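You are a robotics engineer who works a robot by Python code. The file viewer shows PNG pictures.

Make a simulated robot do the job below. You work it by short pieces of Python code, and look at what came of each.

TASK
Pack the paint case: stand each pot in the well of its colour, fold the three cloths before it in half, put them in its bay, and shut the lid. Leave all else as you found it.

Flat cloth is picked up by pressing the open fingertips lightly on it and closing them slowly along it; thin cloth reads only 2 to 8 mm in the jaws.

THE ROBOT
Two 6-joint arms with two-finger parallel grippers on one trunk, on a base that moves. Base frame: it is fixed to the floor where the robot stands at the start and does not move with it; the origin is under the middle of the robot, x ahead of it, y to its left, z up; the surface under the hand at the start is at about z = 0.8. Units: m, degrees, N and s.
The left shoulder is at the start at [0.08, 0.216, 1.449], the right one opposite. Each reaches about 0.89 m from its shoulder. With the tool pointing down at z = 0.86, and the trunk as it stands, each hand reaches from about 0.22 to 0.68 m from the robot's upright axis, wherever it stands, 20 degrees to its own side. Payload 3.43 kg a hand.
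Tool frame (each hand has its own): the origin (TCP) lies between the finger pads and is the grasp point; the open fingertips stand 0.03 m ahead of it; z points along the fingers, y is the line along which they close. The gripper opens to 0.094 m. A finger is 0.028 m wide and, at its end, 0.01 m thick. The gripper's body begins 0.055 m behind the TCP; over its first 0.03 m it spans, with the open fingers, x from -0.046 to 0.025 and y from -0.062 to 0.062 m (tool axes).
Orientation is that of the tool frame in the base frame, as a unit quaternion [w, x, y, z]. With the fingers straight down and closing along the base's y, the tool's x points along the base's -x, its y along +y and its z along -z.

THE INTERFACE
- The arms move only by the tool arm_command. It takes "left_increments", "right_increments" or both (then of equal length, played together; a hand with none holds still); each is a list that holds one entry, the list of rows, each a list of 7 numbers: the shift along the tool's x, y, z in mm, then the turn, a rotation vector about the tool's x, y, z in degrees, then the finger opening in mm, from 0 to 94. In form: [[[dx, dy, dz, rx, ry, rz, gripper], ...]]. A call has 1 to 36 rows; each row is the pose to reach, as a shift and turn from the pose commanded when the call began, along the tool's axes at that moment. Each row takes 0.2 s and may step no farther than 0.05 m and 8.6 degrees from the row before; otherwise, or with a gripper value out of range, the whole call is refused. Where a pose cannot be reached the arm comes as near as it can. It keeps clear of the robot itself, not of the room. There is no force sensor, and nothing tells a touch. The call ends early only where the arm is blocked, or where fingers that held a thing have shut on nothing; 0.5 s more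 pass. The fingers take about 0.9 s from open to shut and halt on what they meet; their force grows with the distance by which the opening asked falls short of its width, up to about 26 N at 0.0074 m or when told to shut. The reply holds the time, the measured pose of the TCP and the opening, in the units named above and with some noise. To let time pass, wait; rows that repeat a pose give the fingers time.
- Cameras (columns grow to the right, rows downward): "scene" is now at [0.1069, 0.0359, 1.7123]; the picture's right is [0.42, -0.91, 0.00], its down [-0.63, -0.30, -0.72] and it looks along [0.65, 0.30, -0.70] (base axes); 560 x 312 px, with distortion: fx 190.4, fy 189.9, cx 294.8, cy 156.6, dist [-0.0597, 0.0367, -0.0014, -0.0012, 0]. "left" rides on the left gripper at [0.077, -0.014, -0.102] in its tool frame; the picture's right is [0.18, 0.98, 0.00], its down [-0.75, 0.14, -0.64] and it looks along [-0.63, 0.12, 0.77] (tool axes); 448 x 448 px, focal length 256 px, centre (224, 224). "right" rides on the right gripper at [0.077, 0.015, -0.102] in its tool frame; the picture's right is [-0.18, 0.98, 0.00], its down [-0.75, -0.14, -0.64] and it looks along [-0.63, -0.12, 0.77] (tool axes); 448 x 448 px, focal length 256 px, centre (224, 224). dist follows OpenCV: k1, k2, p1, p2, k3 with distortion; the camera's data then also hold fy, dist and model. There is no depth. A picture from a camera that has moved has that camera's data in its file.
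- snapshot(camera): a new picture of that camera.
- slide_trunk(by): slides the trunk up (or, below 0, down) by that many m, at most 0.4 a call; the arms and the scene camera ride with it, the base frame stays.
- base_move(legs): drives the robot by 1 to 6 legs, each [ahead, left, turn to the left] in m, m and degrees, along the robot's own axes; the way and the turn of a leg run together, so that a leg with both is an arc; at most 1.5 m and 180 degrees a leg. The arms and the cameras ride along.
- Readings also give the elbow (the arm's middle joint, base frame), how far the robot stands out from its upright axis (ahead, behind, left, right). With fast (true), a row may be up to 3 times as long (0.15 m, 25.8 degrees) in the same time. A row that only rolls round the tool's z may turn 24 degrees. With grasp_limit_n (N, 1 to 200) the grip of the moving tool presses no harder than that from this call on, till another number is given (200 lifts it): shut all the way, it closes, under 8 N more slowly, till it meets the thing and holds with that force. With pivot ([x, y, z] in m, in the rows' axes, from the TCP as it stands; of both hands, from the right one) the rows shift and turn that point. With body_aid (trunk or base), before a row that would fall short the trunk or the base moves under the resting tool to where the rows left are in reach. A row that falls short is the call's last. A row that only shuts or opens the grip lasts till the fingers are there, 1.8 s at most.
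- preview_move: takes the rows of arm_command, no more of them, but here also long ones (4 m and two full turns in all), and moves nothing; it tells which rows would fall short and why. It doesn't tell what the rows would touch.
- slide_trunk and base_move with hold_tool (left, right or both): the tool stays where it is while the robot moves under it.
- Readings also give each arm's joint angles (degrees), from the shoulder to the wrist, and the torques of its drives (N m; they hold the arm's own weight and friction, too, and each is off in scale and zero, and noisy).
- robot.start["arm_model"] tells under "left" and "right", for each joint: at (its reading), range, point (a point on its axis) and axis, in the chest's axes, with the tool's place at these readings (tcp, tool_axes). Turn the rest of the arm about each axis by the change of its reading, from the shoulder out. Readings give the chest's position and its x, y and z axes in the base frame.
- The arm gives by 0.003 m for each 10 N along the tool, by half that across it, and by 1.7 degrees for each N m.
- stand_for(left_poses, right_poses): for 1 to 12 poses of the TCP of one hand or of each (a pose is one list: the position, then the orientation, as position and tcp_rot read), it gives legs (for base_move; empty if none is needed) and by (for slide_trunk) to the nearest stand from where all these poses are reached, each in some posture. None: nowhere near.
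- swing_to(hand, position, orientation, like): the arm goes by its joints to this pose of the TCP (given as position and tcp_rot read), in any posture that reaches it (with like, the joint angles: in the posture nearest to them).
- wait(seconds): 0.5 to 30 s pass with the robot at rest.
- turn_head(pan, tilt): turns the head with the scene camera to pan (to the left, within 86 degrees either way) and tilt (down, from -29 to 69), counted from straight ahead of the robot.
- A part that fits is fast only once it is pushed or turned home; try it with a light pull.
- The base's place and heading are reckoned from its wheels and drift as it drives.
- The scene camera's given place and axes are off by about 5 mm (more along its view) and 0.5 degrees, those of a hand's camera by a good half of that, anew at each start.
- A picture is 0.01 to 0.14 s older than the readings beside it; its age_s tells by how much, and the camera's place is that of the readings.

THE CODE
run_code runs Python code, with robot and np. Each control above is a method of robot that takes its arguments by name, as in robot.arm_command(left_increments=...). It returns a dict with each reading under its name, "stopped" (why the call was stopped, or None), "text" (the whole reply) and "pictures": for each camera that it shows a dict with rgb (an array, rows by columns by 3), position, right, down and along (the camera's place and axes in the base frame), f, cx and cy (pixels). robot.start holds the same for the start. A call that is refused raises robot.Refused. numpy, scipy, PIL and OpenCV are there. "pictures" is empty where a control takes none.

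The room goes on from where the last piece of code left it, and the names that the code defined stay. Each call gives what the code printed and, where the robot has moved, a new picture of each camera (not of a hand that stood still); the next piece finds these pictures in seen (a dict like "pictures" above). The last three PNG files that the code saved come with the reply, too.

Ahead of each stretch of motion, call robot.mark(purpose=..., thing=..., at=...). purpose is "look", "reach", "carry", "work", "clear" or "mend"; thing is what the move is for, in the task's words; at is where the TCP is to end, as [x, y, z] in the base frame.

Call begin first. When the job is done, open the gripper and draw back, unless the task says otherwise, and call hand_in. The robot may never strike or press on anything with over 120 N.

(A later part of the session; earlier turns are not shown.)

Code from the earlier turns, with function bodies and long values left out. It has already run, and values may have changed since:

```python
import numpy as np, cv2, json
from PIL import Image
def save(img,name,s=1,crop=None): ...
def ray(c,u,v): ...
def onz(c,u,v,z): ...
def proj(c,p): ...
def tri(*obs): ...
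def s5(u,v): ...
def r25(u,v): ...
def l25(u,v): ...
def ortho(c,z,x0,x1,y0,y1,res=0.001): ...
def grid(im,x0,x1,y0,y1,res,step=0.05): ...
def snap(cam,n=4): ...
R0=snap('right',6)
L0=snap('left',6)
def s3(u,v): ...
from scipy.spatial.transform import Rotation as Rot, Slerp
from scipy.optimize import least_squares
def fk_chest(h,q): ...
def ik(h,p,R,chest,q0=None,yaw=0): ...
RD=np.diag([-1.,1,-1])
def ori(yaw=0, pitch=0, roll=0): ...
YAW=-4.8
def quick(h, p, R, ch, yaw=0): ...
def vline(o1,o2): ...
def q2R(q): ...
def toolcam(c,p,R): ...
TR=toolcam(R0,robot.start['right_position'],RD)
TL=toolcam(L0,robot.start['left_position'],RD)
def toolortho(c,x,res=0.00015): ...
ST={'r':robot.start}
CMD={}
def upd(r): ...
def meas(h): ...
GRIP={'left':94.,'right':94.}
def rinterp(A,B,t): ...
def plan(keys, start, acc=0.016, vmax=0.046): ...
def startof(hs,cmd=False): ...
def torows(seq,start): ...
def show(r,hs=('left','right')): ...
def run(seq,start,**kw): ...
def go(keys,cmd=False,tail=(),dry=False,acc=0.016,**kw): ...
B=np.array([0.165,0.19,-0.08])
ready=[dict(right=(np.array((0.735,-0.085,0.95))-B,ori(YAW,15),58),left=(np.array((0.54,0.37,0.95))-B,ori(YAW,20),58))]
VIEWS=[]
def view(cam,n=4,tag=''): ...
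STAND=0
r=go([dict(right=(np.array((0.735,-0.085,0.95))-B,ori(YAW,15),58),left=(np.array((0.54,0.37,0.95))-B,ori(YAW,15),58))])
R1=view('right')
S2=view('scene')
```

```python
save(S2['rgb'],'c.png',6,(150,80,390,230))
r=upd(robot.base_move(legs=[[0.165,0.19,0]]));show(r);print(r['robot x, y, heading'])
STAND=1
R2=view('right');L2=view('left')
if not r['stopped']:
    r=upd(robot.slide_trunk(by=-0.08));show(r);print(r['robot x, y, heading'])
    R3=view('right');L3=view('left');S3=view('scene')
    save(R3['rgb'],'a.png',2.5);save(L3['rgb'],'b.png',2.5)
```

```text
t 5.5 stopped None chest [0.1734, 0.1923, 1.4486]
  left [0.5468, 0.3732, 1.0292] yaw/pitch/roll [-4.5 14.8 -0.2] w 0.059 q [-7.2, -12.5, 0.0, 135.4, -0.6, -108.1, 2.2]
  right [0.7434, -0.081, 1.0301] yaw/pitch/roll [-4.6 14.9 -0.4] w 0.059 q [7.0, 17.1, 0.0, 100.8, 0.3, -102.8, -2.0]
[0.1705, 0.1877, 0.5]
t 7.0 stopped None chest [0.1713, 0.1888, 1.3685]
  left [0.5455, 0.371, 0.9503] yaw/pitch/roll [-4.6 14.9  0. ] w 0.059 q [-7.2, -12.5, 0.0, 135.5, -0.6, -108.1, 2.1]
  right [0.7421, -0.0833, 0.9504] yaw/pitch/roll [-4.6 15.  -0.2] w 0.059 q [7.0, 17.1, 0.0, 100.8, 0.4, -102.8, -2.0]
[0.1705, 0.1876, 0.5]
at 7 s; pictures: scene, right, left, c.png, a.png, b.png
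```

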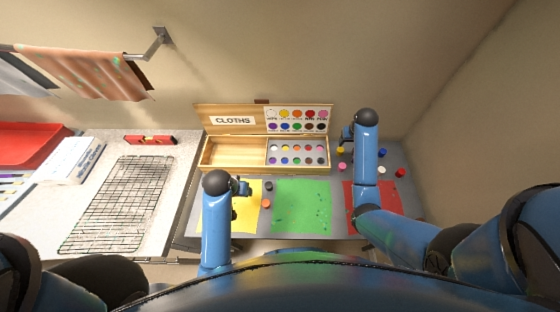

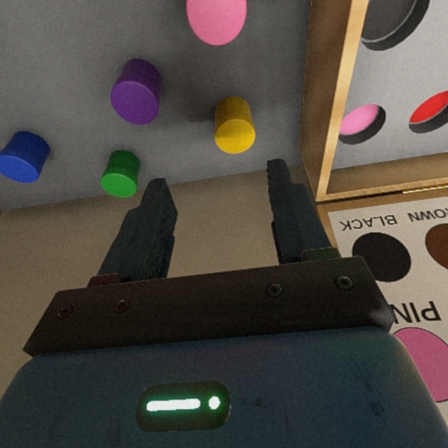

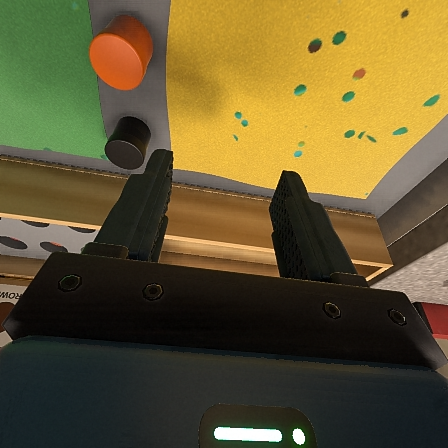

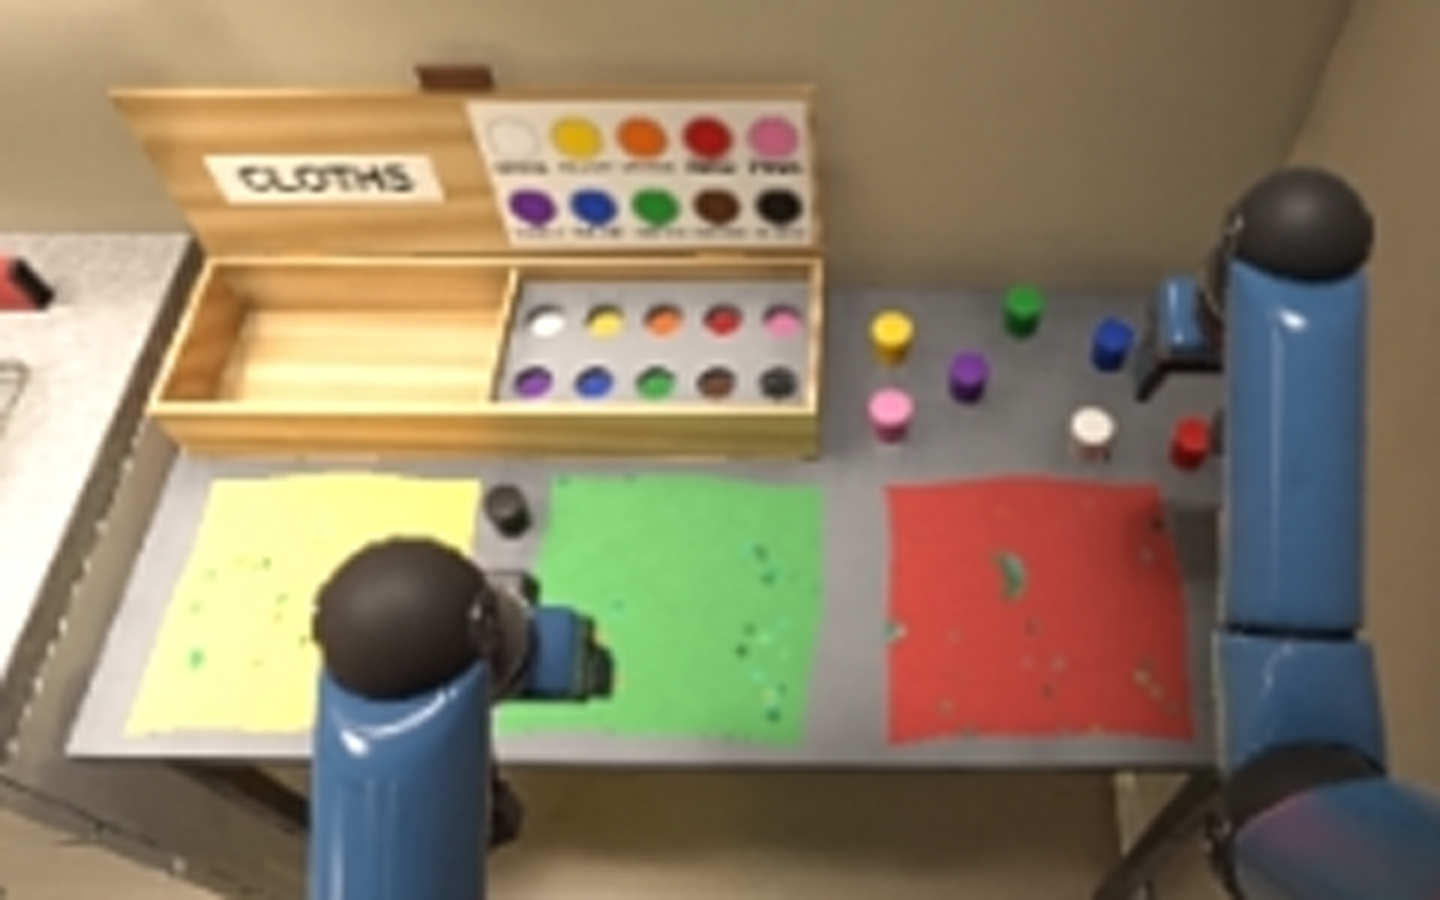

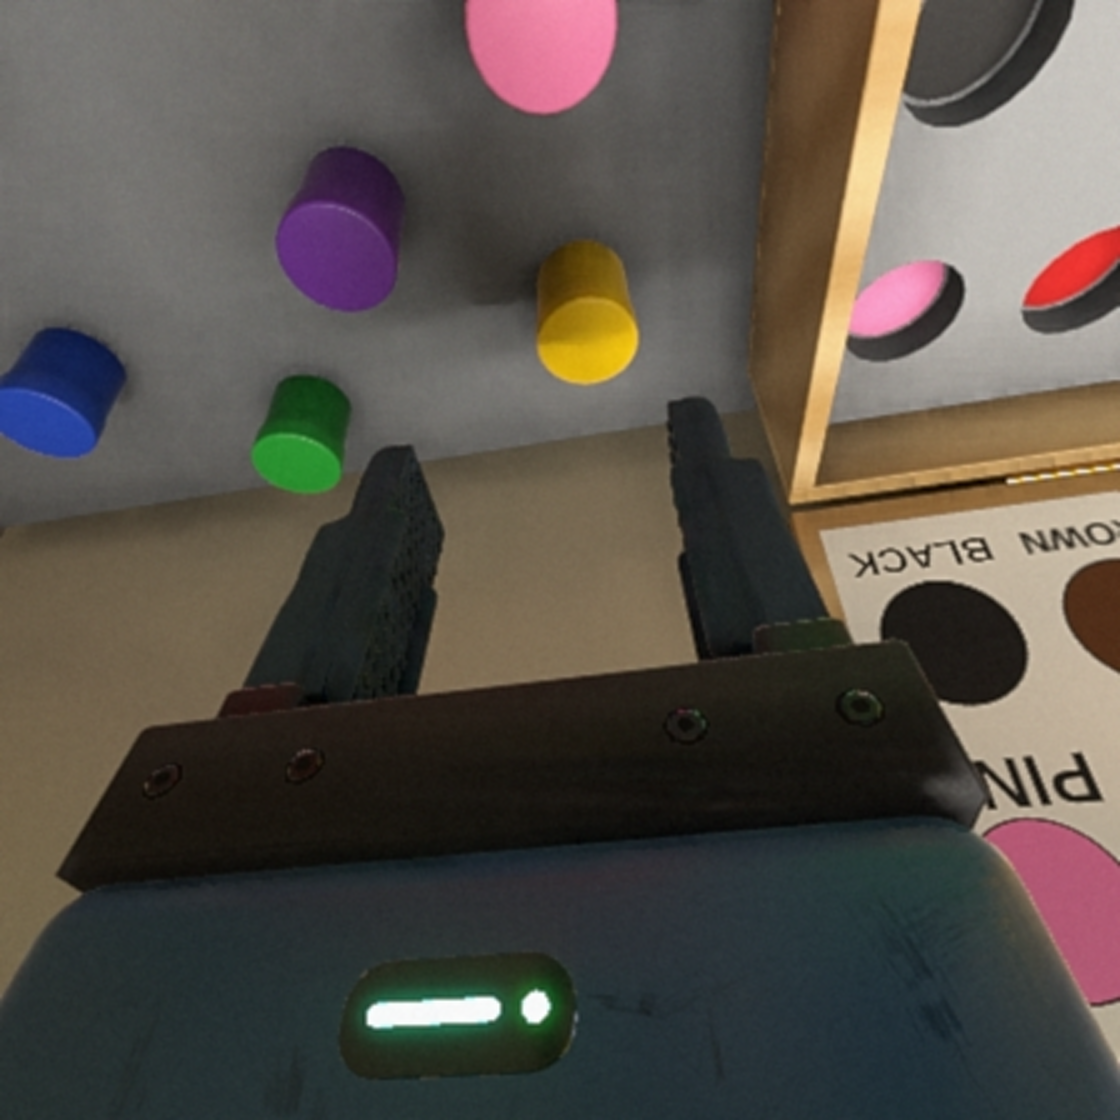

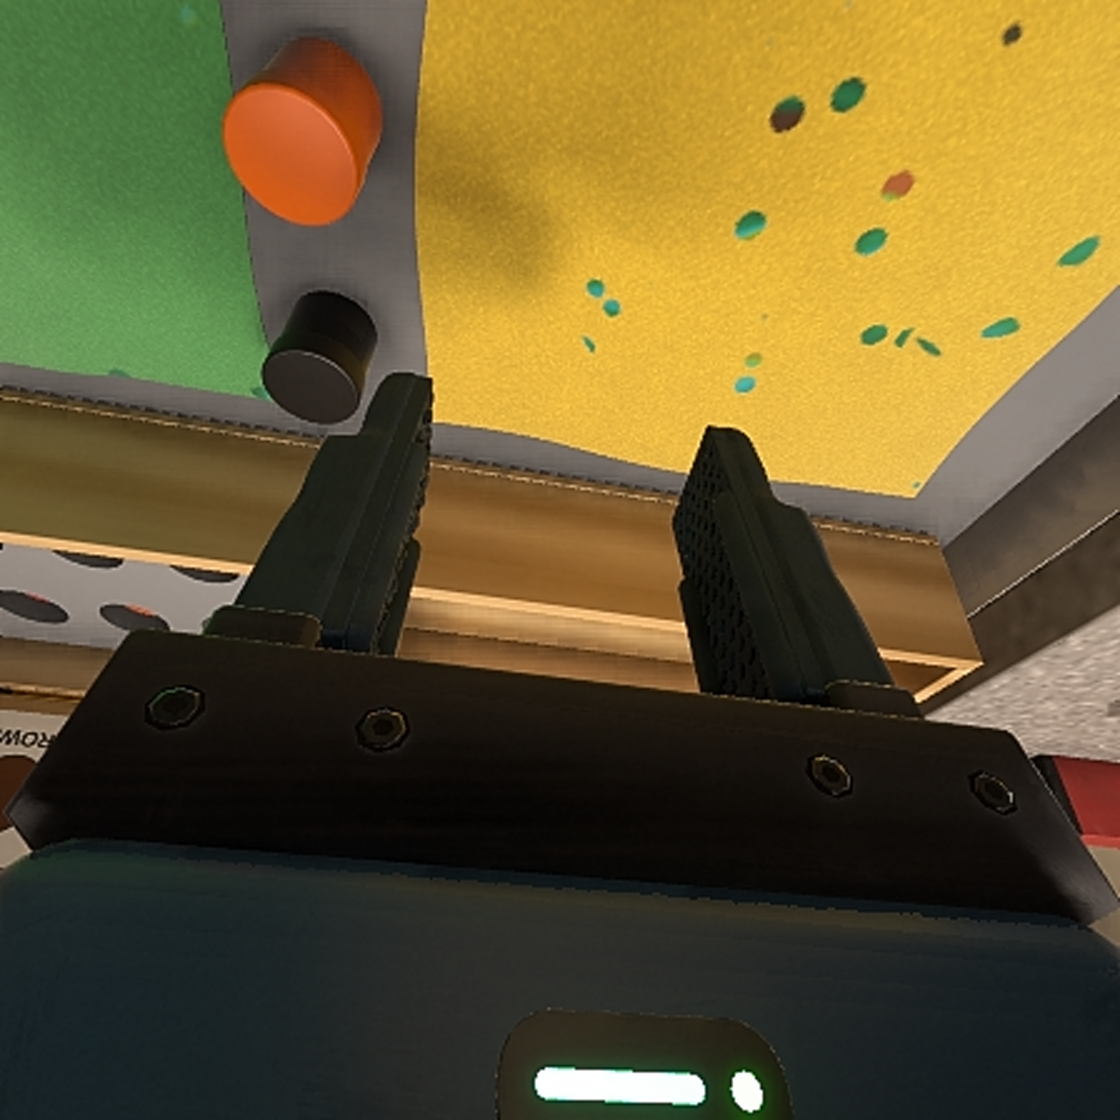

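```python
for c in VIEWS:
    if c['cam']!='scene':
        t=toolcam(c,c['tp'],c['tR']);print(c['cam'],c['stand'],t['position'],t['along'],t['right'],c['age_s'])
def gam(im,g=0.5): return (255*(im/255.)**g).astype(np.uint8)
def tiles(items,name,s=10,h=20,cols=4):
    out=[]
    for im,u,v in items:
        u=int(u);v=int(v);p=cv2.copyMakeBorder(im,h,h,h,h,cv2.BORDER_CONSTANT)[v:v+2*h,u:u+2*h]
        p=cv2.resize(gam(p),None,fx=s,fy=s,interpolation=cv2.INTER_CUBIC)
        for k in range(2*h):
            if (u-h+k)%5==0: p[::6,k*s+s//2]=(255,255,0);cv2.putText(p,str(u-h+k),(k*s-8,12),0,0.4,(0,255,255),1)
            if (v-h+k)%5==0: p[k*s+s//2,::6]=(255,255,0);cv2.putText(p,str(v-h+k),(0,k*s+8),0,0.4,(0,255,255),1)
        out.append(p)
    while len(out)%cols: out.append(np.zeros_like(out[0]))
    Image.fromarray(np.vstack([np.hstack(out[i:i+cols]) for i in range(0,len(out),cols)])).save(name)
tiles([(R0['rgb'],u,v) for u,v in[(64,311),(121,306),(274,290),(344,283),(130,195),(308,165),(100,215),(340,180)]]+[(R3['rgb'],u,v) for u,v in[(158,188),(278,168),(25,350),(385,322)]],'a.png')
tiles([(L0['rgb'],u,v) for u,v in[(70,282),(152,291),(332,310),(397,317),(128,153),(320,185),(92,168),(350,205)]]+[(L3['rgb'],u,v) for u,v in[(162,158),(290,180),(10,330),(435,362)]],'b.png')
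```

```text
right 0 [ 0.0772  0.0144 -0.1005] [-0.6304 -0.1201  0.767 ] [-0.1847  0.9828  0.002 ] 0.095
left 0 [ 0.0764 -0.0144 -0.1015] [-0.6304  0.1174  0.7674] [0.1843 0.9829 0.001 ] 0.086
right 0 [ 0.0775  0.0142 -0.1005] [-0.631  -0.1181  0.7668] [-0.1824  0.9833  0.0013] 0.092
left 0 [ 0.0766 -0.0142 -0.1014] [-0.6304  0.118   0.7672] [0.1857 0.9825 0.0015] 0.083
right 1 [ 0.0776  0.0143 -0.1004] [-0.6323 -0.1182  0.7656] [-0.1839  0.9831  0.    ] 0.09
left 1 [ 0.0764 -0.0143 -0.1014] [-0.6301  0.1174  0.7676] [0.1841 0.9829 0.0007] 0.082
right 1 [ 0.0776  0.0143 -0.1005] [-0.6322 -0.1189  0.7656] [-0.1841  0.9829  0.0006] 0.109
left 1 [ 0.0766 -0.0144 -0.1014] [-0.6301  0.118   0.7675] [0.1856 0.9826 0.0014] 0.1
at 7 s; pictures: a.png, b.png
```

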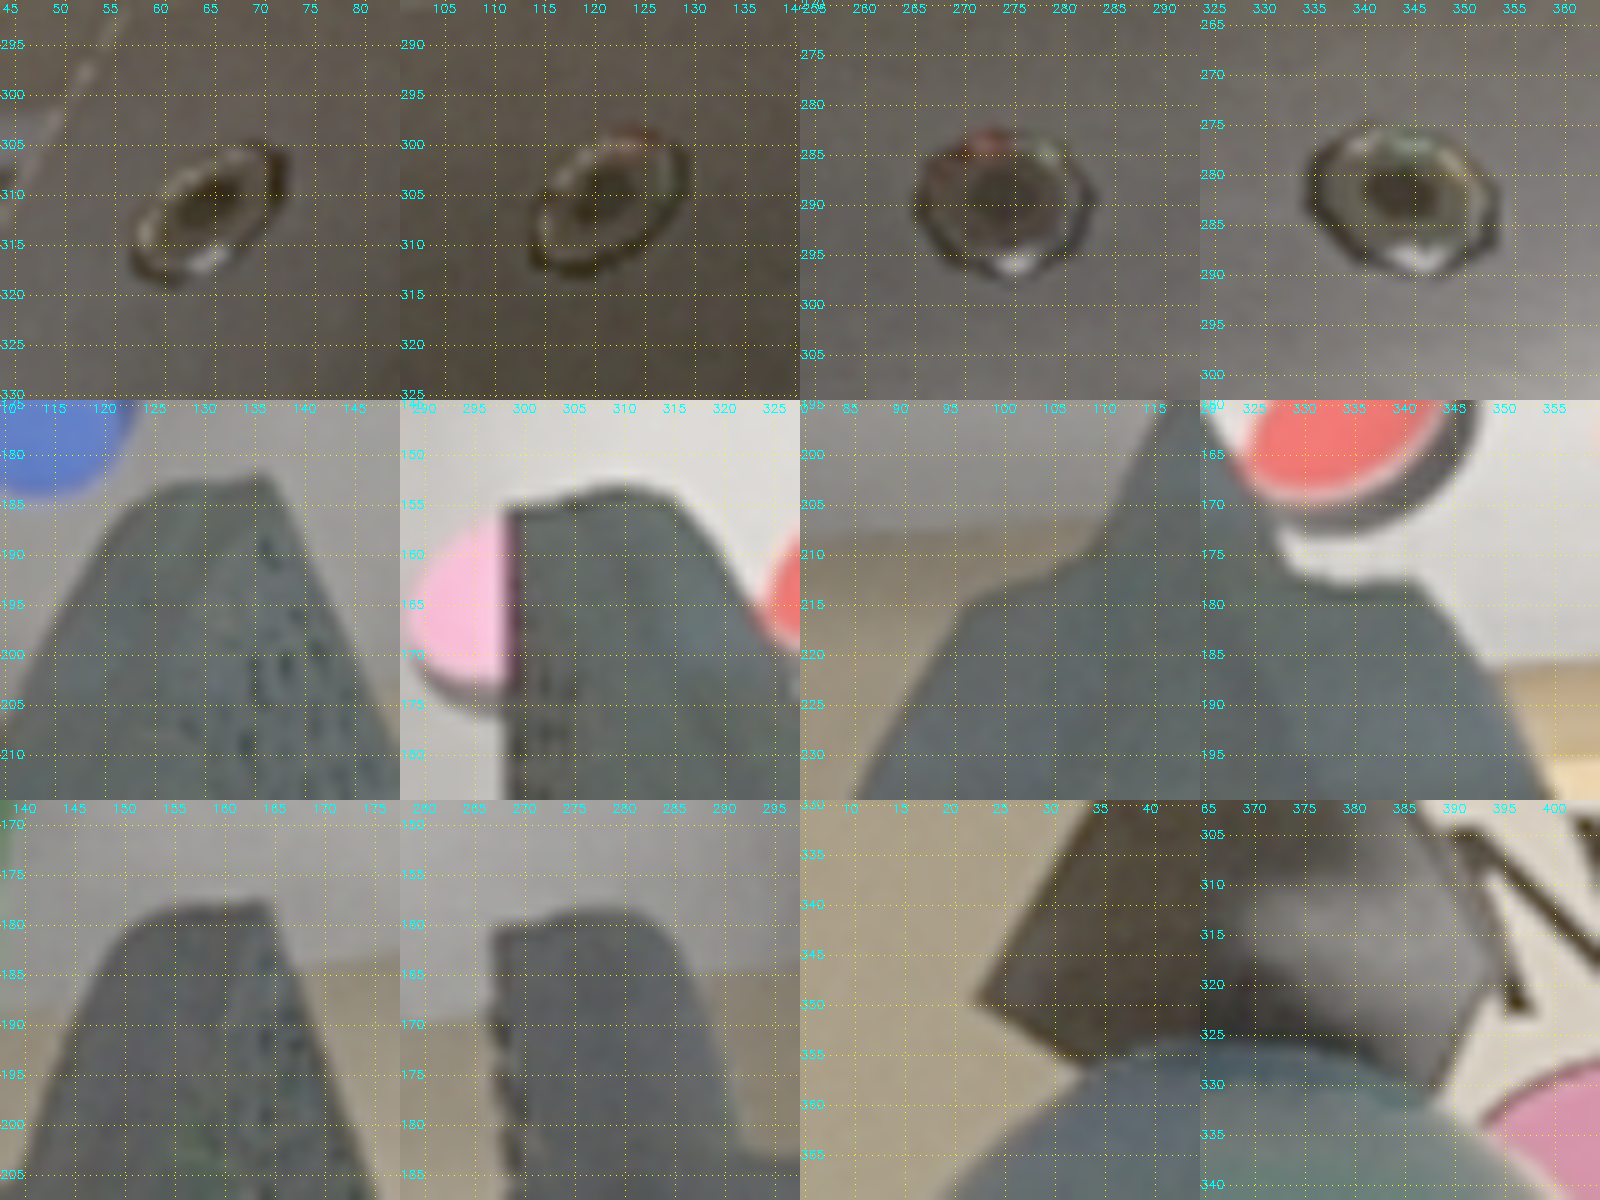

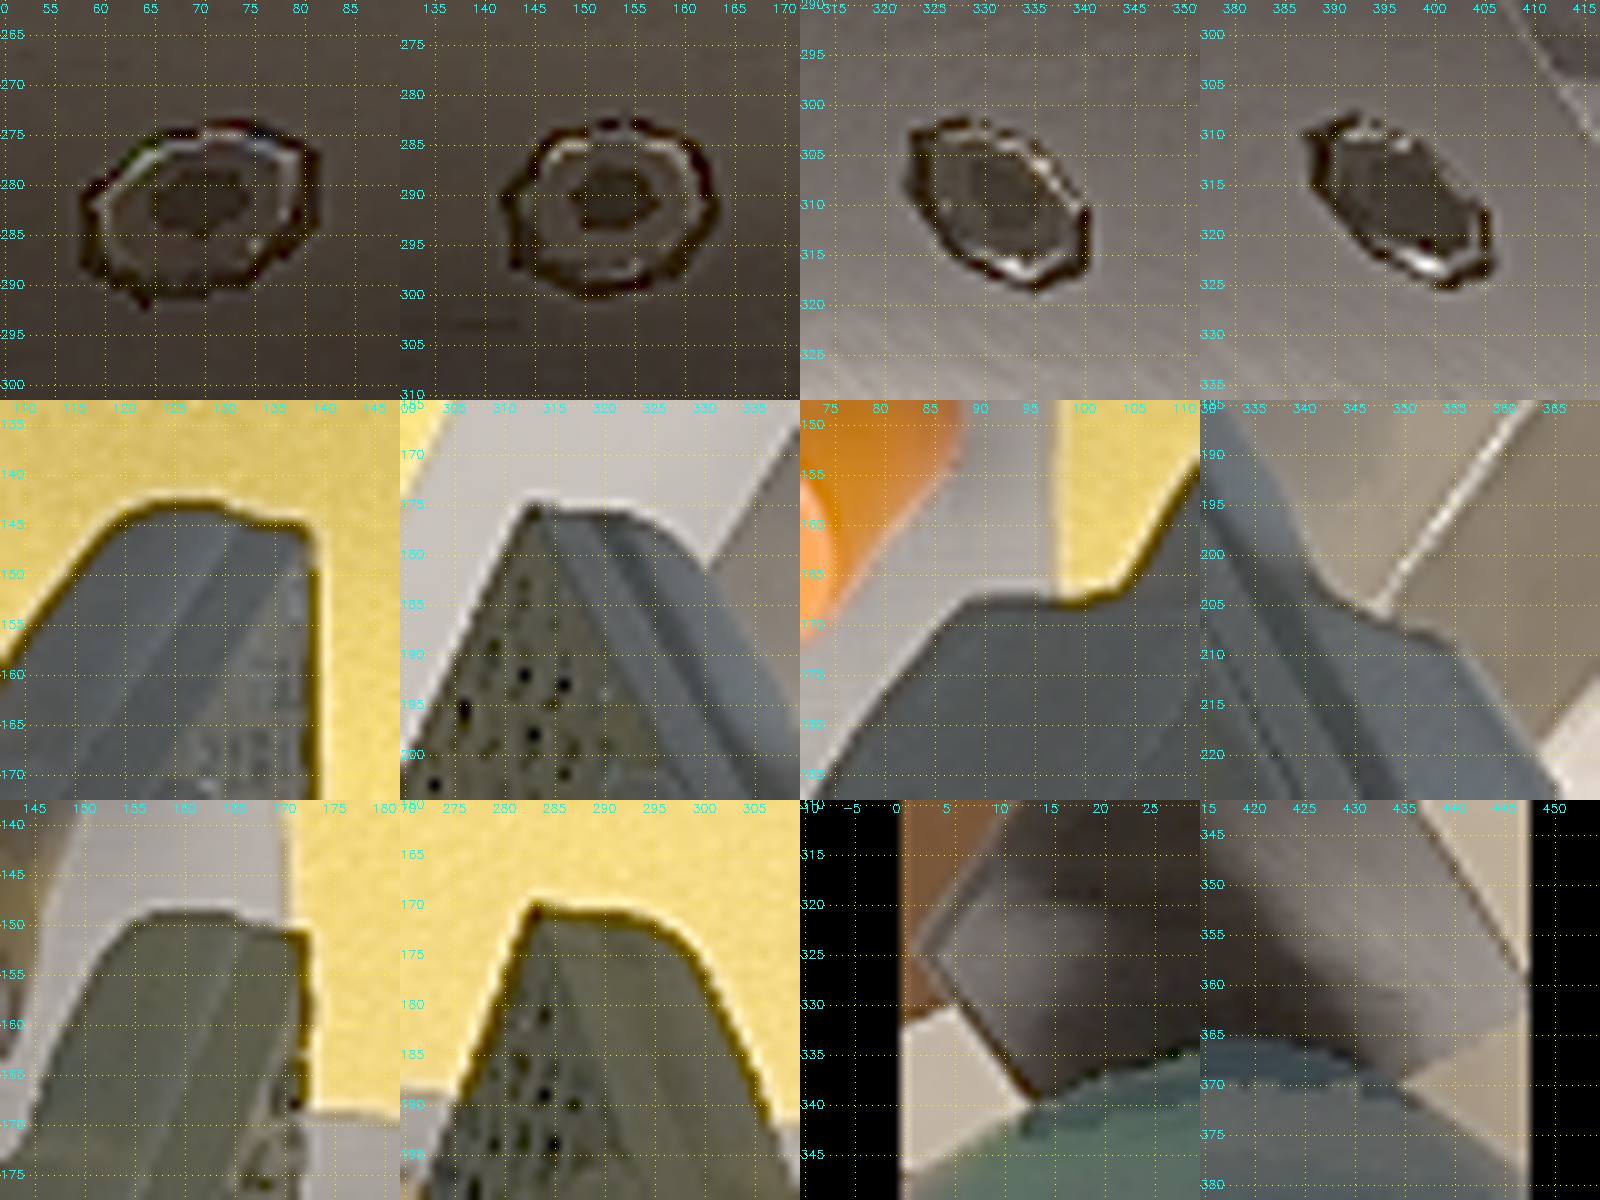

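```python
NOM={}
for h in('right','left'):
    ts=[toolcam(c,c['tp'],c['tR']) for c in VIEWS if c['cam']==h]
    NOM[h]=(np.mean([t['position'] for t in ts],0),Rot.from_matrix([np.stack([t['right'],t['down'],t['along']],1) for t in ts]).mean().as_matrix())
GF={'right':dict(s=[(64.4,311.2),(121.0,305.4),(273.8,289.0),(343.4,282.0)],t=[(-.047,136.5,181.8),(.047,298.3,155.6),(-.0295,164.6,177.5),(.0295,266.6,160.3)],st=[(96.5,214.3),(345.8,177.6)]),
    'left':dict(s=[(69.7,281.2),(152.6,290.3),(331.8,309.7),(397.3,316.8)],t=[(-.047,139.0,144.9),(.047,312.3,174.8),(-.0295,172.4,150.5),(.0295,282.4,169.6)],st=[(88.2,167.2),(354.3,208.8)])}
def mount(h,d): return NOM[h][0]+d[:3],NOM[h][1]@Rot.from_rotvec(d[3:6]).as_matrix()
def pp(p,Rc,X):
    q=(np.atleast_2d(X)-p)@Rc;return 223.5+256.1*q[:,:2]/q[:,2:]
def gripres(dr,dl,g):
    xs,zs,y1,y2,xt,zt,dw,xst,yst,zst=g;out=[]
    for h,d in(('right',dr),('left',dl)):
        p,Rc=mount(h,d);F=GF[h]
        out+=list((pp(p,Rc,[(xs,-y2,zs),(xs,-y1,zs),(xs,y1,zs),(xs,y2,zs)])-F['s']).ravel()/0.3)
        out+=list((pp(p,Rc,[(xt,y+np.sign(y)*dw,zt) for y,_,_ in F['t']])-[t[1:] for t in F['t']]).ravel()/0.5)
        out+=list((pp(p,Rc,[(xst,-yst,zst),(xst,yst,zst)])-F['st']).ravel()/0.8)
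        out+=list(d[:3]/0.004)+list(d[3:6]/np.radians(0.35))
    out+=[(xt-0.0135)/0.0007,(zt-0.0298)/0.0005,dw/0.0005,(xst-0.014)/0.001]
    return np.array(out)
g0=np.array([0.0225,-0.064,0.023,0.041,0.014,0.03,0,0.014,0.063,0.0])
s=least_squares(lambda x:gripres(x[:6],x[6:12],x[12:]),np.r_[np.zeros(12),g0],x_scale=0.001)
CAL={'right':s.x[:6],'left':s.x[6:12]};G=s.x[12:]
print(s.cost,CAL['right'][:3]*1000,np.degrees(CAL['right'][3:]),CAL['left'][:3]*1000,np.degrees(CAL['left'][3:]),G)
print(np.sqrt(np.diag(np.linalg.inv(s.jac.T@s.jac)))[:12]*1000)
def toolpose(c):
    Rc=Rot.from_matrix(np.stack([c['right'],c['down'],c['along']],1)).as_matrix();h=c['cam']
    R=Rc@NOM[h][1].T;return c['position']-R@NOM[h][0],R
def cc(c,d=None):
    if c['cam']=='scene': return c
    p,R=toolpose(c);m,Rm=mount(c['cam'],CAL[c['cam']] if d is None else d);o=dict(c);Rc=R@Rm
    o.update(position=p+R@m,right=Rc[:,0],down=Rc[:,1],along=Rc[:,2],cx=223.5,cy=223.5);return o
def u25(c,u,v): return (cc(c),(u+.5)/2.5-.5,(v+.5)/2.5-.5)
print('stand0 yellow',tri(u25(R0,589,419),(cc(R1),386,166)),'purple',tri(u25(R0,471,362),(cc(R1),341,149)),'red',tri(u25(R0,99,274),(cc(R1),181,130)))
save(R2['rgb'],'a.png',2.5);save(R1['rgb'],'b.png',2.5);save(L2['rgb'],'c.png',2.5)
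```

```text
11.242742843886795 [ 4.6937  3.6461 -2.9359] [ 0.1611  0.1205 -0.2661] [-1.5403  0.2727  4.2947] [-0.1741 -0.1319  0.1092] [ 0.0264 -0.0641  0.0207  0.0376  0.014   0.0298  0.0004  0.0128  0.0625  0.003 ]
[0.9525 0.4168 1.1628 4.3014 2.738  1.3916 0.9063 0.3219 1.1144 4.2737 2.3592 1.2435]
stand0 yellow (array([ 0.775 , -0.0747,  0.8352]), [0.0001, 0.0001]) purple (array([ 0.7238, -0.1416,  0.8341]), [0.0001, 0.0001]) red (array([ 0.634 , -0.3345,  0.838 ]), [0.0005, 0.0005])
at 7 s; pictures: a.png, b.png, c.png
```

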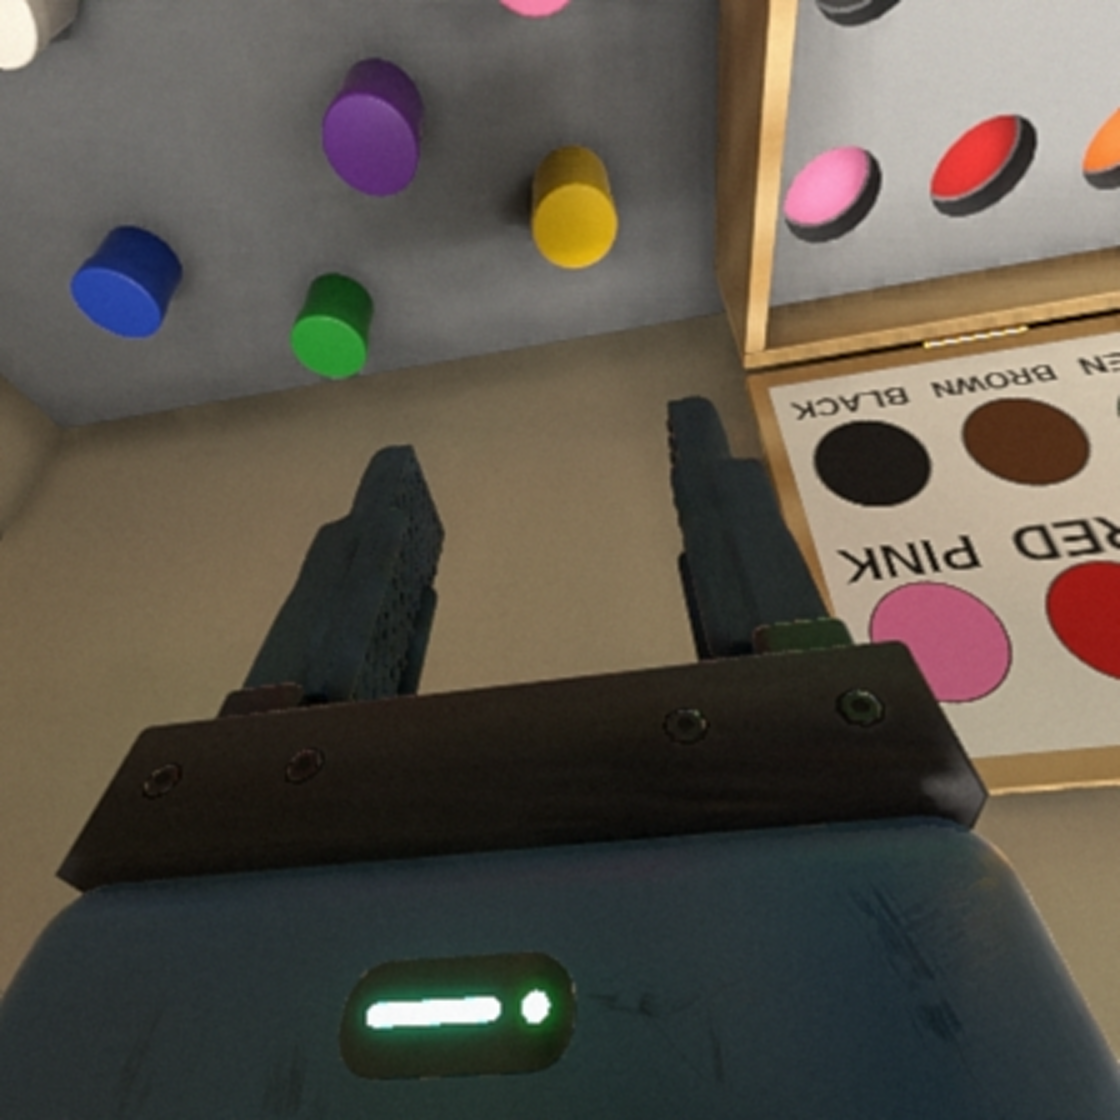

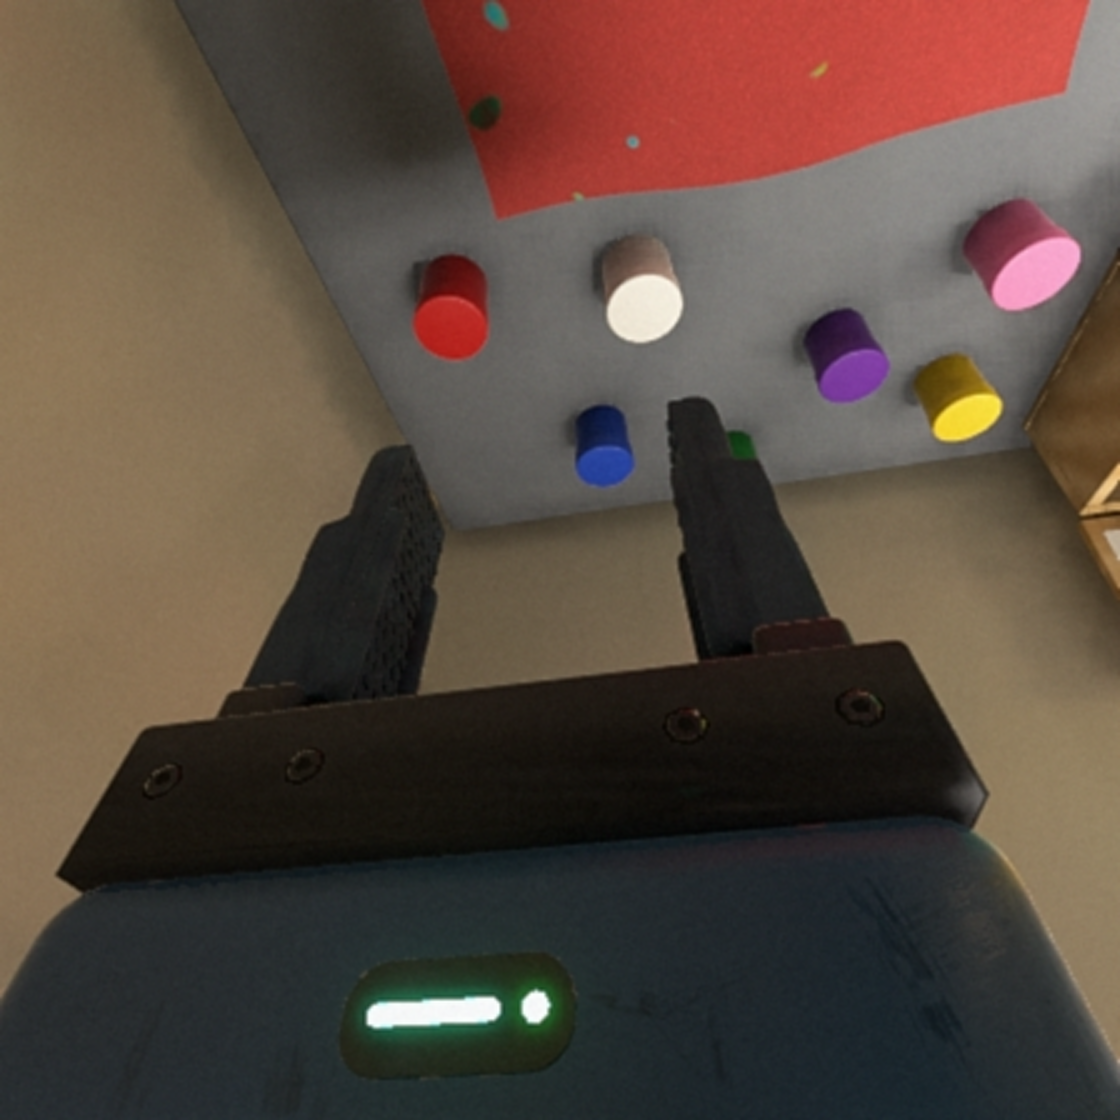

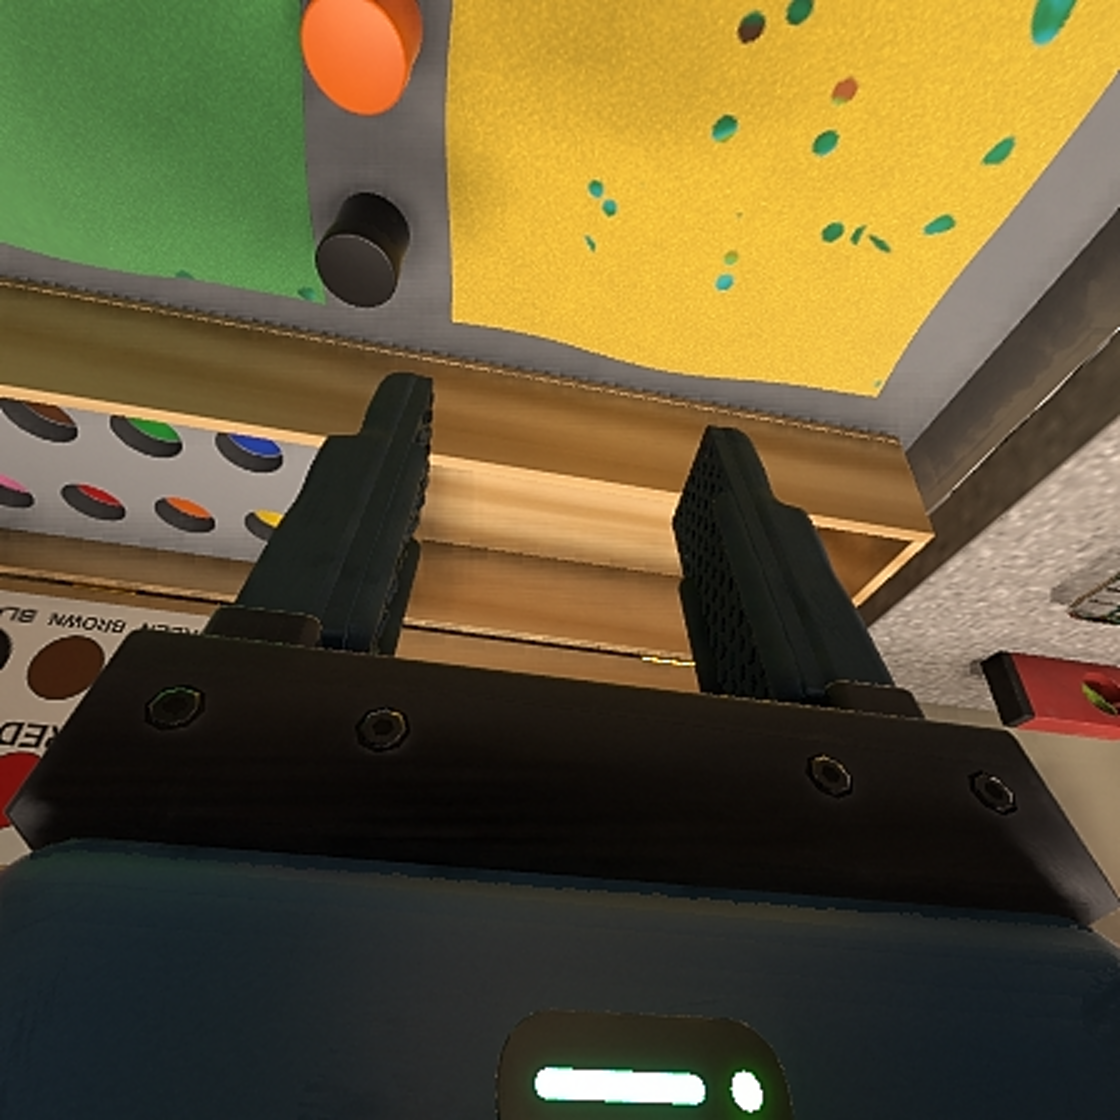

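```python
WELLS={'black':(0,0),'brown':(0,1),'green':(0,2),'blue':(0,3),'purple':(0,4),'pink':(1,0),'red':(1,1),'orange':(1,2),'yellow':(1,3),'white':(1,4)}
M=dict(zt=0.8,pr=0.0175,ph=0.036,cx=0.661,cy=0.0,cyaw=np.radians(-4.8),u0=0.054,du=0.075,v0=0.037,dv=0.056,wr=0.0185,zi=0.844,zr=0.872,wt=0.008,D=0.18,Lc=0.6,vd=0.298)
POT={}
POT['yellow']=tri(u25(R2,574,226),u25(R3,587,341))[0];POT['purple']=tri(u25(R2,371,144),u25(R3,336,255))[0]
POT['green']=tri(u25(R2,330,346),u25(R3,297,463))[0];POT['blue']=tri(u25(R2,118,302),u25(R3,48,425))[0]
POT['orange']=tri(u25(L2,354,52),u25(L3,294,153))[0];POT['black']=tri(u25(L2,356,270),u25(L3,312,386))[0]
for n,uv in(('pink',(1035,272)),('white',(644,307)),('red',(451,327))): POT[n]=onz(*u25(R1,*uv),0.836)
print(POT)
print('pink well',tri(u25(R2,832,194),u25(R3,900,311)),'red',tri(u25(R2,983,165),u25(R3,1088,276)),'back corner',tri(u25(R2,745,369),u25(R3,789,506)),'left front',tri(u25(L2,934,535),u25(L3,984,664)))
print('stand0',onz(*u25(R0,762,296),0.844),onz(*u25(R0,1074,265),0.844),onz(*u25(R0,838,407),0.844),onz(*u25(R0,688,186),0.8),onz(*u25(R0,709,215),0.872),onz(*u25(R0,698,515),0.872))
```

```text
{'yellow': array([ 0.7806, -0.0745,  0.8314]), 'purple': array([ 0.7264, -0.1418,  0.8352]), 'green': array([ 0.802 , -0.2042,  0.836 ]), 'blue': array([ 0.7545, -0.2811,  0.8377]), 'orange': array([0.5391, 0.2866, 0.8249]), 'black': array([0.6202, 0.276 , 0.8318]), 'pink': array([ 0.6849, -0.0656,  0.836 ]), 'white': array([ 0.651 , -0.2444,  0.836 ]), 'red': array([ 0.6351, -0.336 ,  0.836 ])}
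pink well (array([0.7932, 0.0311, 0.8389]), [0.0007, 0.0007]) red (array([0.7989, 0.0908, 0.8368]), [0.0001, 0.0001]) back corner (array([ 0.8413, -0.0125,  0.8757]), [0.0008, 0.0008]) left front (array([0.7093, 0.5895, 0.8774]), [0.0003, 0.0003])
stand0 [0.7118 0.0343 0.844 ] [0.7257 0.2033 0.844 ] [0.7905 0.0832 0.844 ] [0.6576 0.0019 0.8   ] [0.6579 0.0013 0.872 ] [ 0.8389 -0.0119  0.872 ]
at 7 s; pictures: none, as the robot has not moved
```

```python
from scipy.ndimage import map_coordinates, gaussian_filter
M.update(cx=0.660,cy=0.003,u0=0.056,du=0.075,v0=0.036,dv=0.0572,zi=0.839,zr=0.875,D=0.182,Lc=0.589,vd=0.301,ph=0.035)
for n in POT: M['x_'+n],M['y_'+n]=POT[n][:2]
M['x_orange'],M['y_orange']=onz(*u25(L3,294,153),0.835)[:2]
M['x_yellow']=0.778
for n in('pink','white','red'): M['x_'+n]+=0.002
M.update(sx0=0.002,sy0=0.0,sa0=0.0)
ONTABLE=set(POT);INWELL=set()
for c in VIEWS: c['on']=set(ONTABLE);c['inw']=set();c['held']=None
R2['loose']=L2['loose']=True
def case2w(m,u,v,z):
    a=m['cyaw'];u=np.asarray(u,float);v=np.asarray(v,float)
    u,v,z=np.broadcast_arrays(u,v,z)
    return np.stack([m['cx']+np.cos(a)*u-np.sin(a)*v,m['cy']+np.sin(a)*u+np.cos(a)*v,z],-1)
def w2case(m,P):
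    a=m['cyaw'];d=np.asarray(P)[...,:2]-[m['cx'],m['cy']]
    return np.cos(a)*d[...,0]+np.sin(a)*d[...,1],-np.sin(a)*d[...,0]+np.cos(a)*d[...,1]
def wellxy(m,n): i,j=WELLS[n];return case2w(m,m['u0']+i*m['du'],m['v0']+j*m['dv'],m['zi'])
def feat(m,f,t):
    k,n=f
    if k in('top','bot'):
        z=m['zt']+(m['ph']-0.0004 if k=='top' else 0.0004)
        return np.stack([m['x_'+n]+m['pr']*np.cos(t),m['y_'+n]+m['pr']*np.sin(t),0*t+z],1)
    if k=='well':
        return wellxy(m,n)+np.stack([m['wr']*np.cos(t),m['wr']*np.sin(t),0*t],1)
    s=0.06+0.88*t/(2*np.pi);D,Lc,wt,zr=m['D'],m['Lc'],m['wt'],m['zr']
    return {'fo':lambda:case2w(m,0,s*Lc,zr),'fi':lambda:case2w(m,wt,s*Lc,zr),'ro':lambda:case2w(m,s*D,0,zr),'ri':lambda:case2w(m,s*D,wt,zr),
            'lo':lambda:case2w(m,s*D,Lc,zr),'li':lambda:case2w(m,s*D,Lc-wt,zr),'bi':lambda:case2w(m,D-wt,s*m['vd']*0.95,m['zi'])}[n]()
def campose(c,m,cal,dv=None):
    p,R=c['TP'];mm,Rm=mount(c['cam'],cal[c['cam']]);P_=p+R@mm;Rc=R@Rm
    if dv is not None: P_=P_+dv[:3];Rc=Rot.from_rotvec(dv[3:]).as_matrix()@Rc
    k=str(c['stand'])
    if 'sx'+k in m:
        Z=Rot.from_euler('z',m['sa'+k]).as_matrix();o=np.array([0.7,0.1,0]);P_=Z@(P_-o)+o+[m['sx'+k],m['sy'+k],0];Rc=Z@Rc
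    return P_,Rc
def occluded(c,m,P_,Rc,X,skip=None):
    t=np.linspace(0.02,1,260)[None,:,None];d=P_-X;L_=np.linalg.norm(d,axis=1,keepdims=True)
    Q=X[:,None]+d[:,None]*t;occ=np.zeros(Q.shape[:2],bool)
    mm,Rm=mount(c['cam'],CAL[c['cam']]);T=((Q-P_)@Rc)@Rm.T+mm;ay=np.abs(T[...,1]);w=c['w']/2;e=0.0015
    occ|=(np.abs(T[...,0])<0.014+e)&(T[...,2]<0.03+e)&(ay>w-e)&(ay<w+np.where(T[...,2]>0.004,0.011,0.017)+e)
    occ|=(T[...,0]<0.027+e)&(T[...,0]>-0.046)&(T[...,2]<-0.048)&(ay<max(0.048,w+0.02))
    if c.get('held') is not None:
        o,ax=c['held'];a=(T-o)@ax;rr=np.linalg.norm(T-o-a[...,None]*ax,axis=-1);occ|=(rr<m['pr']+0.002)&(a<0.002)&(a>-m['ph']-0.002)
    for n in c['on']:
        if n!=skip: occ|=(np.hypot(Q[...,0]-m['x_'+n],Q[...,1]-m['y_'+n])<m['pr']+0.003)&(Q[...,2]<m['zt']+m['ph']+0.002)
    for n in c['inw']:
        p=wellxy(m,n);occ|=(np.hypot(Q[...,0]-p[0],Q[...,1]-p[1])<m['pr']+0.004)&(Q[...,2]<m['zi']+0.026)
    if skip!='line':
        u,v=w2case(m,Q);out=(u>-e)&(u<m['D'])&(v>-e)&(v<m['Lc']);inn=(u>m['wt']+e)&(u<m['D']-m['wt'])&(v>m['wt']+e)&(v<m['vd']-0.004)
        occ|=out&~inn&(Q[...,2]<m['zr']+e)
    return occ.any(1)
def measure(c,m,rng):
    if 'TP' not in c: c['TP']=toolpose(c);c['g']=[gaussian_filter(np.sqrt(c['rgb'][...,k].astype(float))*16,0.7) for k in range(3)]
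    P_,Rc=campose(c,m,CAL,c.get('dv'));obs=[]
    fs=[(k,n) for n in c['on'] for k in('top','bot')]+[('well',n) for n in WELLS if n not in c['inw']]+[('line',n) for n in('fo','fi','ro','ri','lo','li','bi')]
    for f in fs:
        t=np.linspace(0,2*np.pi,40,endpoint=False);X=feat(m,f,t)
        if ((X-P_)@Rc)[:,2].min()<0.02: 
            keep=((X-P_)@Rc)[:,2]>0.03;t=t[keep];X=X[keep]
            if len(t)==0: continue
        uv=pp(P_,Rc,X);tg=pp(P_,Rc,feat(m,f,t+0.01))-uv;tg/=np.linalg.norm(tg,axis=1,keepdims=True);nn=np.stack([tg[:,1],-tg[:,0]],1)
        ok=(uv>rng+2).all(1)&(uv<445-rng).all(1)
        if f[0] in('top','bot'):
            d=P_-X;fa=(d[:,0]*np.cos(t)+d[:,1]*np.sin(t))/np.linalg.norm(d[:,:2],axis=1)
            ok&=(fa>0.15) if f[0]=='bot' else (fa<-0.15)
        if not ok.any(): continue
        t,X,uv,nn=t[ok],X[ok],uv[ok],nn[ok]
        ok=~occluded(c,m,P_,Rc,X,'line' if f[0]=='line' and f[1]!='bi' else (f[1] if f[0] in('top','bot') else None))
        if ok.sum()<4: continue
        t,uv,nn=t[ok],uv[ok],nn[ok]
        rg=min(rng,2.0) if f[0]=='line' else rng
        s=np.arange(-rg,rg+.01,0.125);Q=uv[:,None]+nn[:,None]*s[None,:,None]
        pr=np.stack([map_coordinates(g,[Q[...,1],Q[...,0]],order=3,prefilter=False) for g in c['g']],-1)
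        gr=np.linalg.norm(np.gradient(pr,0.125,axis=1),axis=-1);j=gr.argmax(1);ok=(j>0)&(j<len(s)-1)&(gr.max(1)>5)
        if ok.sum()>=4: obs.append((f,t[ok],(uv+nn*s[j][:,None])[ok],nn[ok]))
    c['obs']=obs
def ba(views,free,rng=3,calib=True,it=2,verbose=True):
    global G
    for _ in range(it):
        for c in views: measure(c,M,rng);c.setdefault('dv',np.zeros(6))
        x0=np.r_[[M[k] for k in free],CAL['right'],CAL['left'],G,np.concatenate([c['dv'] for c in views])];nf=len(free)
        def parts(x):
            m=dict(M);m.update(zip(free,x[:nf]));cal={'right':x[nf:nf+6],'left':x[nf+6:nf+12]} if calib else CAL
            out=[]
            for i,c in enumerate(views):
                dv=x[nf+22+6*i:nf+28+6*i];P_,Rc=campose(c,m,cal,dv)
                e=[((pp(P_,Rc,feat(m,f,t))-uv)*nn).sum(1) for f,t,uv,nn in c['obs']]
                e=np.concatenate(e) if e else np.zeros(0)
                out.append(e)
            return m,cal,out
        def fn(x):
            m,cal,out=parts(x);e=np.concatenate(out);e=np.sign(e)*np.sqrt(np.log1p((e/0.4)**2))*0.5
            pri=[x[nf+22+6*i:nf+28+6*i]/(np.r_[[0.0004]*3,[0.0008]*3]*(5 if c.get('loose') else 1)) for i,c in enumerate(views)]
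            return np.r_[e,gripres(x[nf:nf+6],x[nf+6:nf+12],x[nf+12:nf+22]),np.concatenate(pri),(x[:nf]-x0[:nf])/0.01]
        s=least_squares(fn,x0,x_scale=0.001,max_nfev=12)
        m,cal,out=parts(s.x);M.update(m)
        if calib: CAL.update({k:v.copy() for k,v in cal.items()});G=s.x[nf+12:nf+22].copy()
        for i,c in enumerate(views): c['dv']=s.x[nf+22+6*i:nf+28+6*i].copy()
    if verbose:
        for c,e in zip(views,out): print(c['cam'],c['stand'],c['tag'],len(e),'med px',np.median(np.abs(e)).round(2) if len(e) else '',(c['dv'][:3]*1000).round(1),np.degrees(c['dv'][3:]).round(2))
        print({k:round(float(M[k]),4) for k in free});print({h:np.r_[CAL[h][:3]*1000,np.degrees(CAL[h][3:])].round(2) for h in CAL})
def overlay(c,s=2.5):
    im=cv2.resize(c['rgb'],None,fx=s,fy=s,interpolation=cv2.INTER_CUBIC);P_,Rc=campose(c,M,CAL,c.get('dv'))
    for f,t,uv,nn in c['obs']:
        for p in pp(P_,Rc,feat(M,f,t)): cv2.circle(im,tuple(((p+.5)*s-.5).round().astype(int)),1,(0,255,255),-1)
    return im
HV=[c for c in VIEWS if c['cam']!='scene']
import time;t0=time.time()
FREE=[k for k in M if k!='vd']
ba(HV,FREE,rng=5,it=1,verbose=False);ba(HV,FREE,rng=2.5,it=2)
print(time.time()-t0)
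Image.fromarray(overlay(R0)).save('a.png');Image.fromarray(overlay(R3)).save('b.png');Image.fromarray(overlay(L2)).save('c.png')
```

```text
right 0 start 658 med px 0.14 [ 0.  -0.1  0.2] [ 0.01 -0.01 -0.01]
left 0 start 35 med px 0.12 [-0.   0.1 -0.1] [0.01 0.   0.  ]
right 0  221 med px 0.25 [ 0.  -0.   0.1] [-0.   -0.01 -0.  ]
left 0  77 med px 0.2 [-0.1 -0.  -0.1] [-0.    0.01  0.01]
right 1  326 med px 0.13 [-0.9 -0.8 -0. ] [ 0.    0.05 -0.08]
left 1  296 med px 0.11 [-1.1 -0.8 -0.6] [ 0.08 -0.02 -0.1 ]
right 1  312 med px 0.12 [-0.   0.3  0.2] [-0.01 -0.02  0.01]
left 1  96 med px 0.13 [ 0.1 -0.2 -0.3] [ 0.01  0.01 -0.01]
{'zt': 0.8011, 'pr': 0.0172, 'ph': 0.0373, 'cx': 0.6586, 'cy': 0.0011, 'cyaw': -0.0822, 'u0': 0.053, 'du': 0.0738, 'v0': 0.0373, 'dv': 0.056, 'wr': 0.0181, 'zi': 0.8482, 'zr': 0.8775, 'wt': 0.0079, 'D': 0.1796, 'Lc': 0.5897, 'x_yellow': 0.7776, 'y_yellow': -0.0743, 'x_purple': 0.7262, 'y_purple': -0.1421, 'x_green': 0.801, 'y_green': -0.2048, 'x_blue': 0.7535, 'y_blue': -0.2838, 'x_orange': 0.5346, 'y_orange': 0.2898, 'x_black': 0.6153, 'y_black': 0.2777, 'x_pink': 0.6884, 'y_pink': -0.0654, 'x_white': 0.654, 'y_white': -0.2443, 'x_red': 0.6373, 'y_red': -0.3358, 'sx0': 0.002, 'sy0': 0.0006, 'sa0': -0.0001}
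{'right': array([ 5.06,  4.01, -3.31,  0.08,  0.05, -0.25]), 'left': array([-1.44, -0.04,  3.85, -0.08, -0.01,  0.12])}
9.908405065536499
at 7 s; pictures: a.png, b.png, c.png
```

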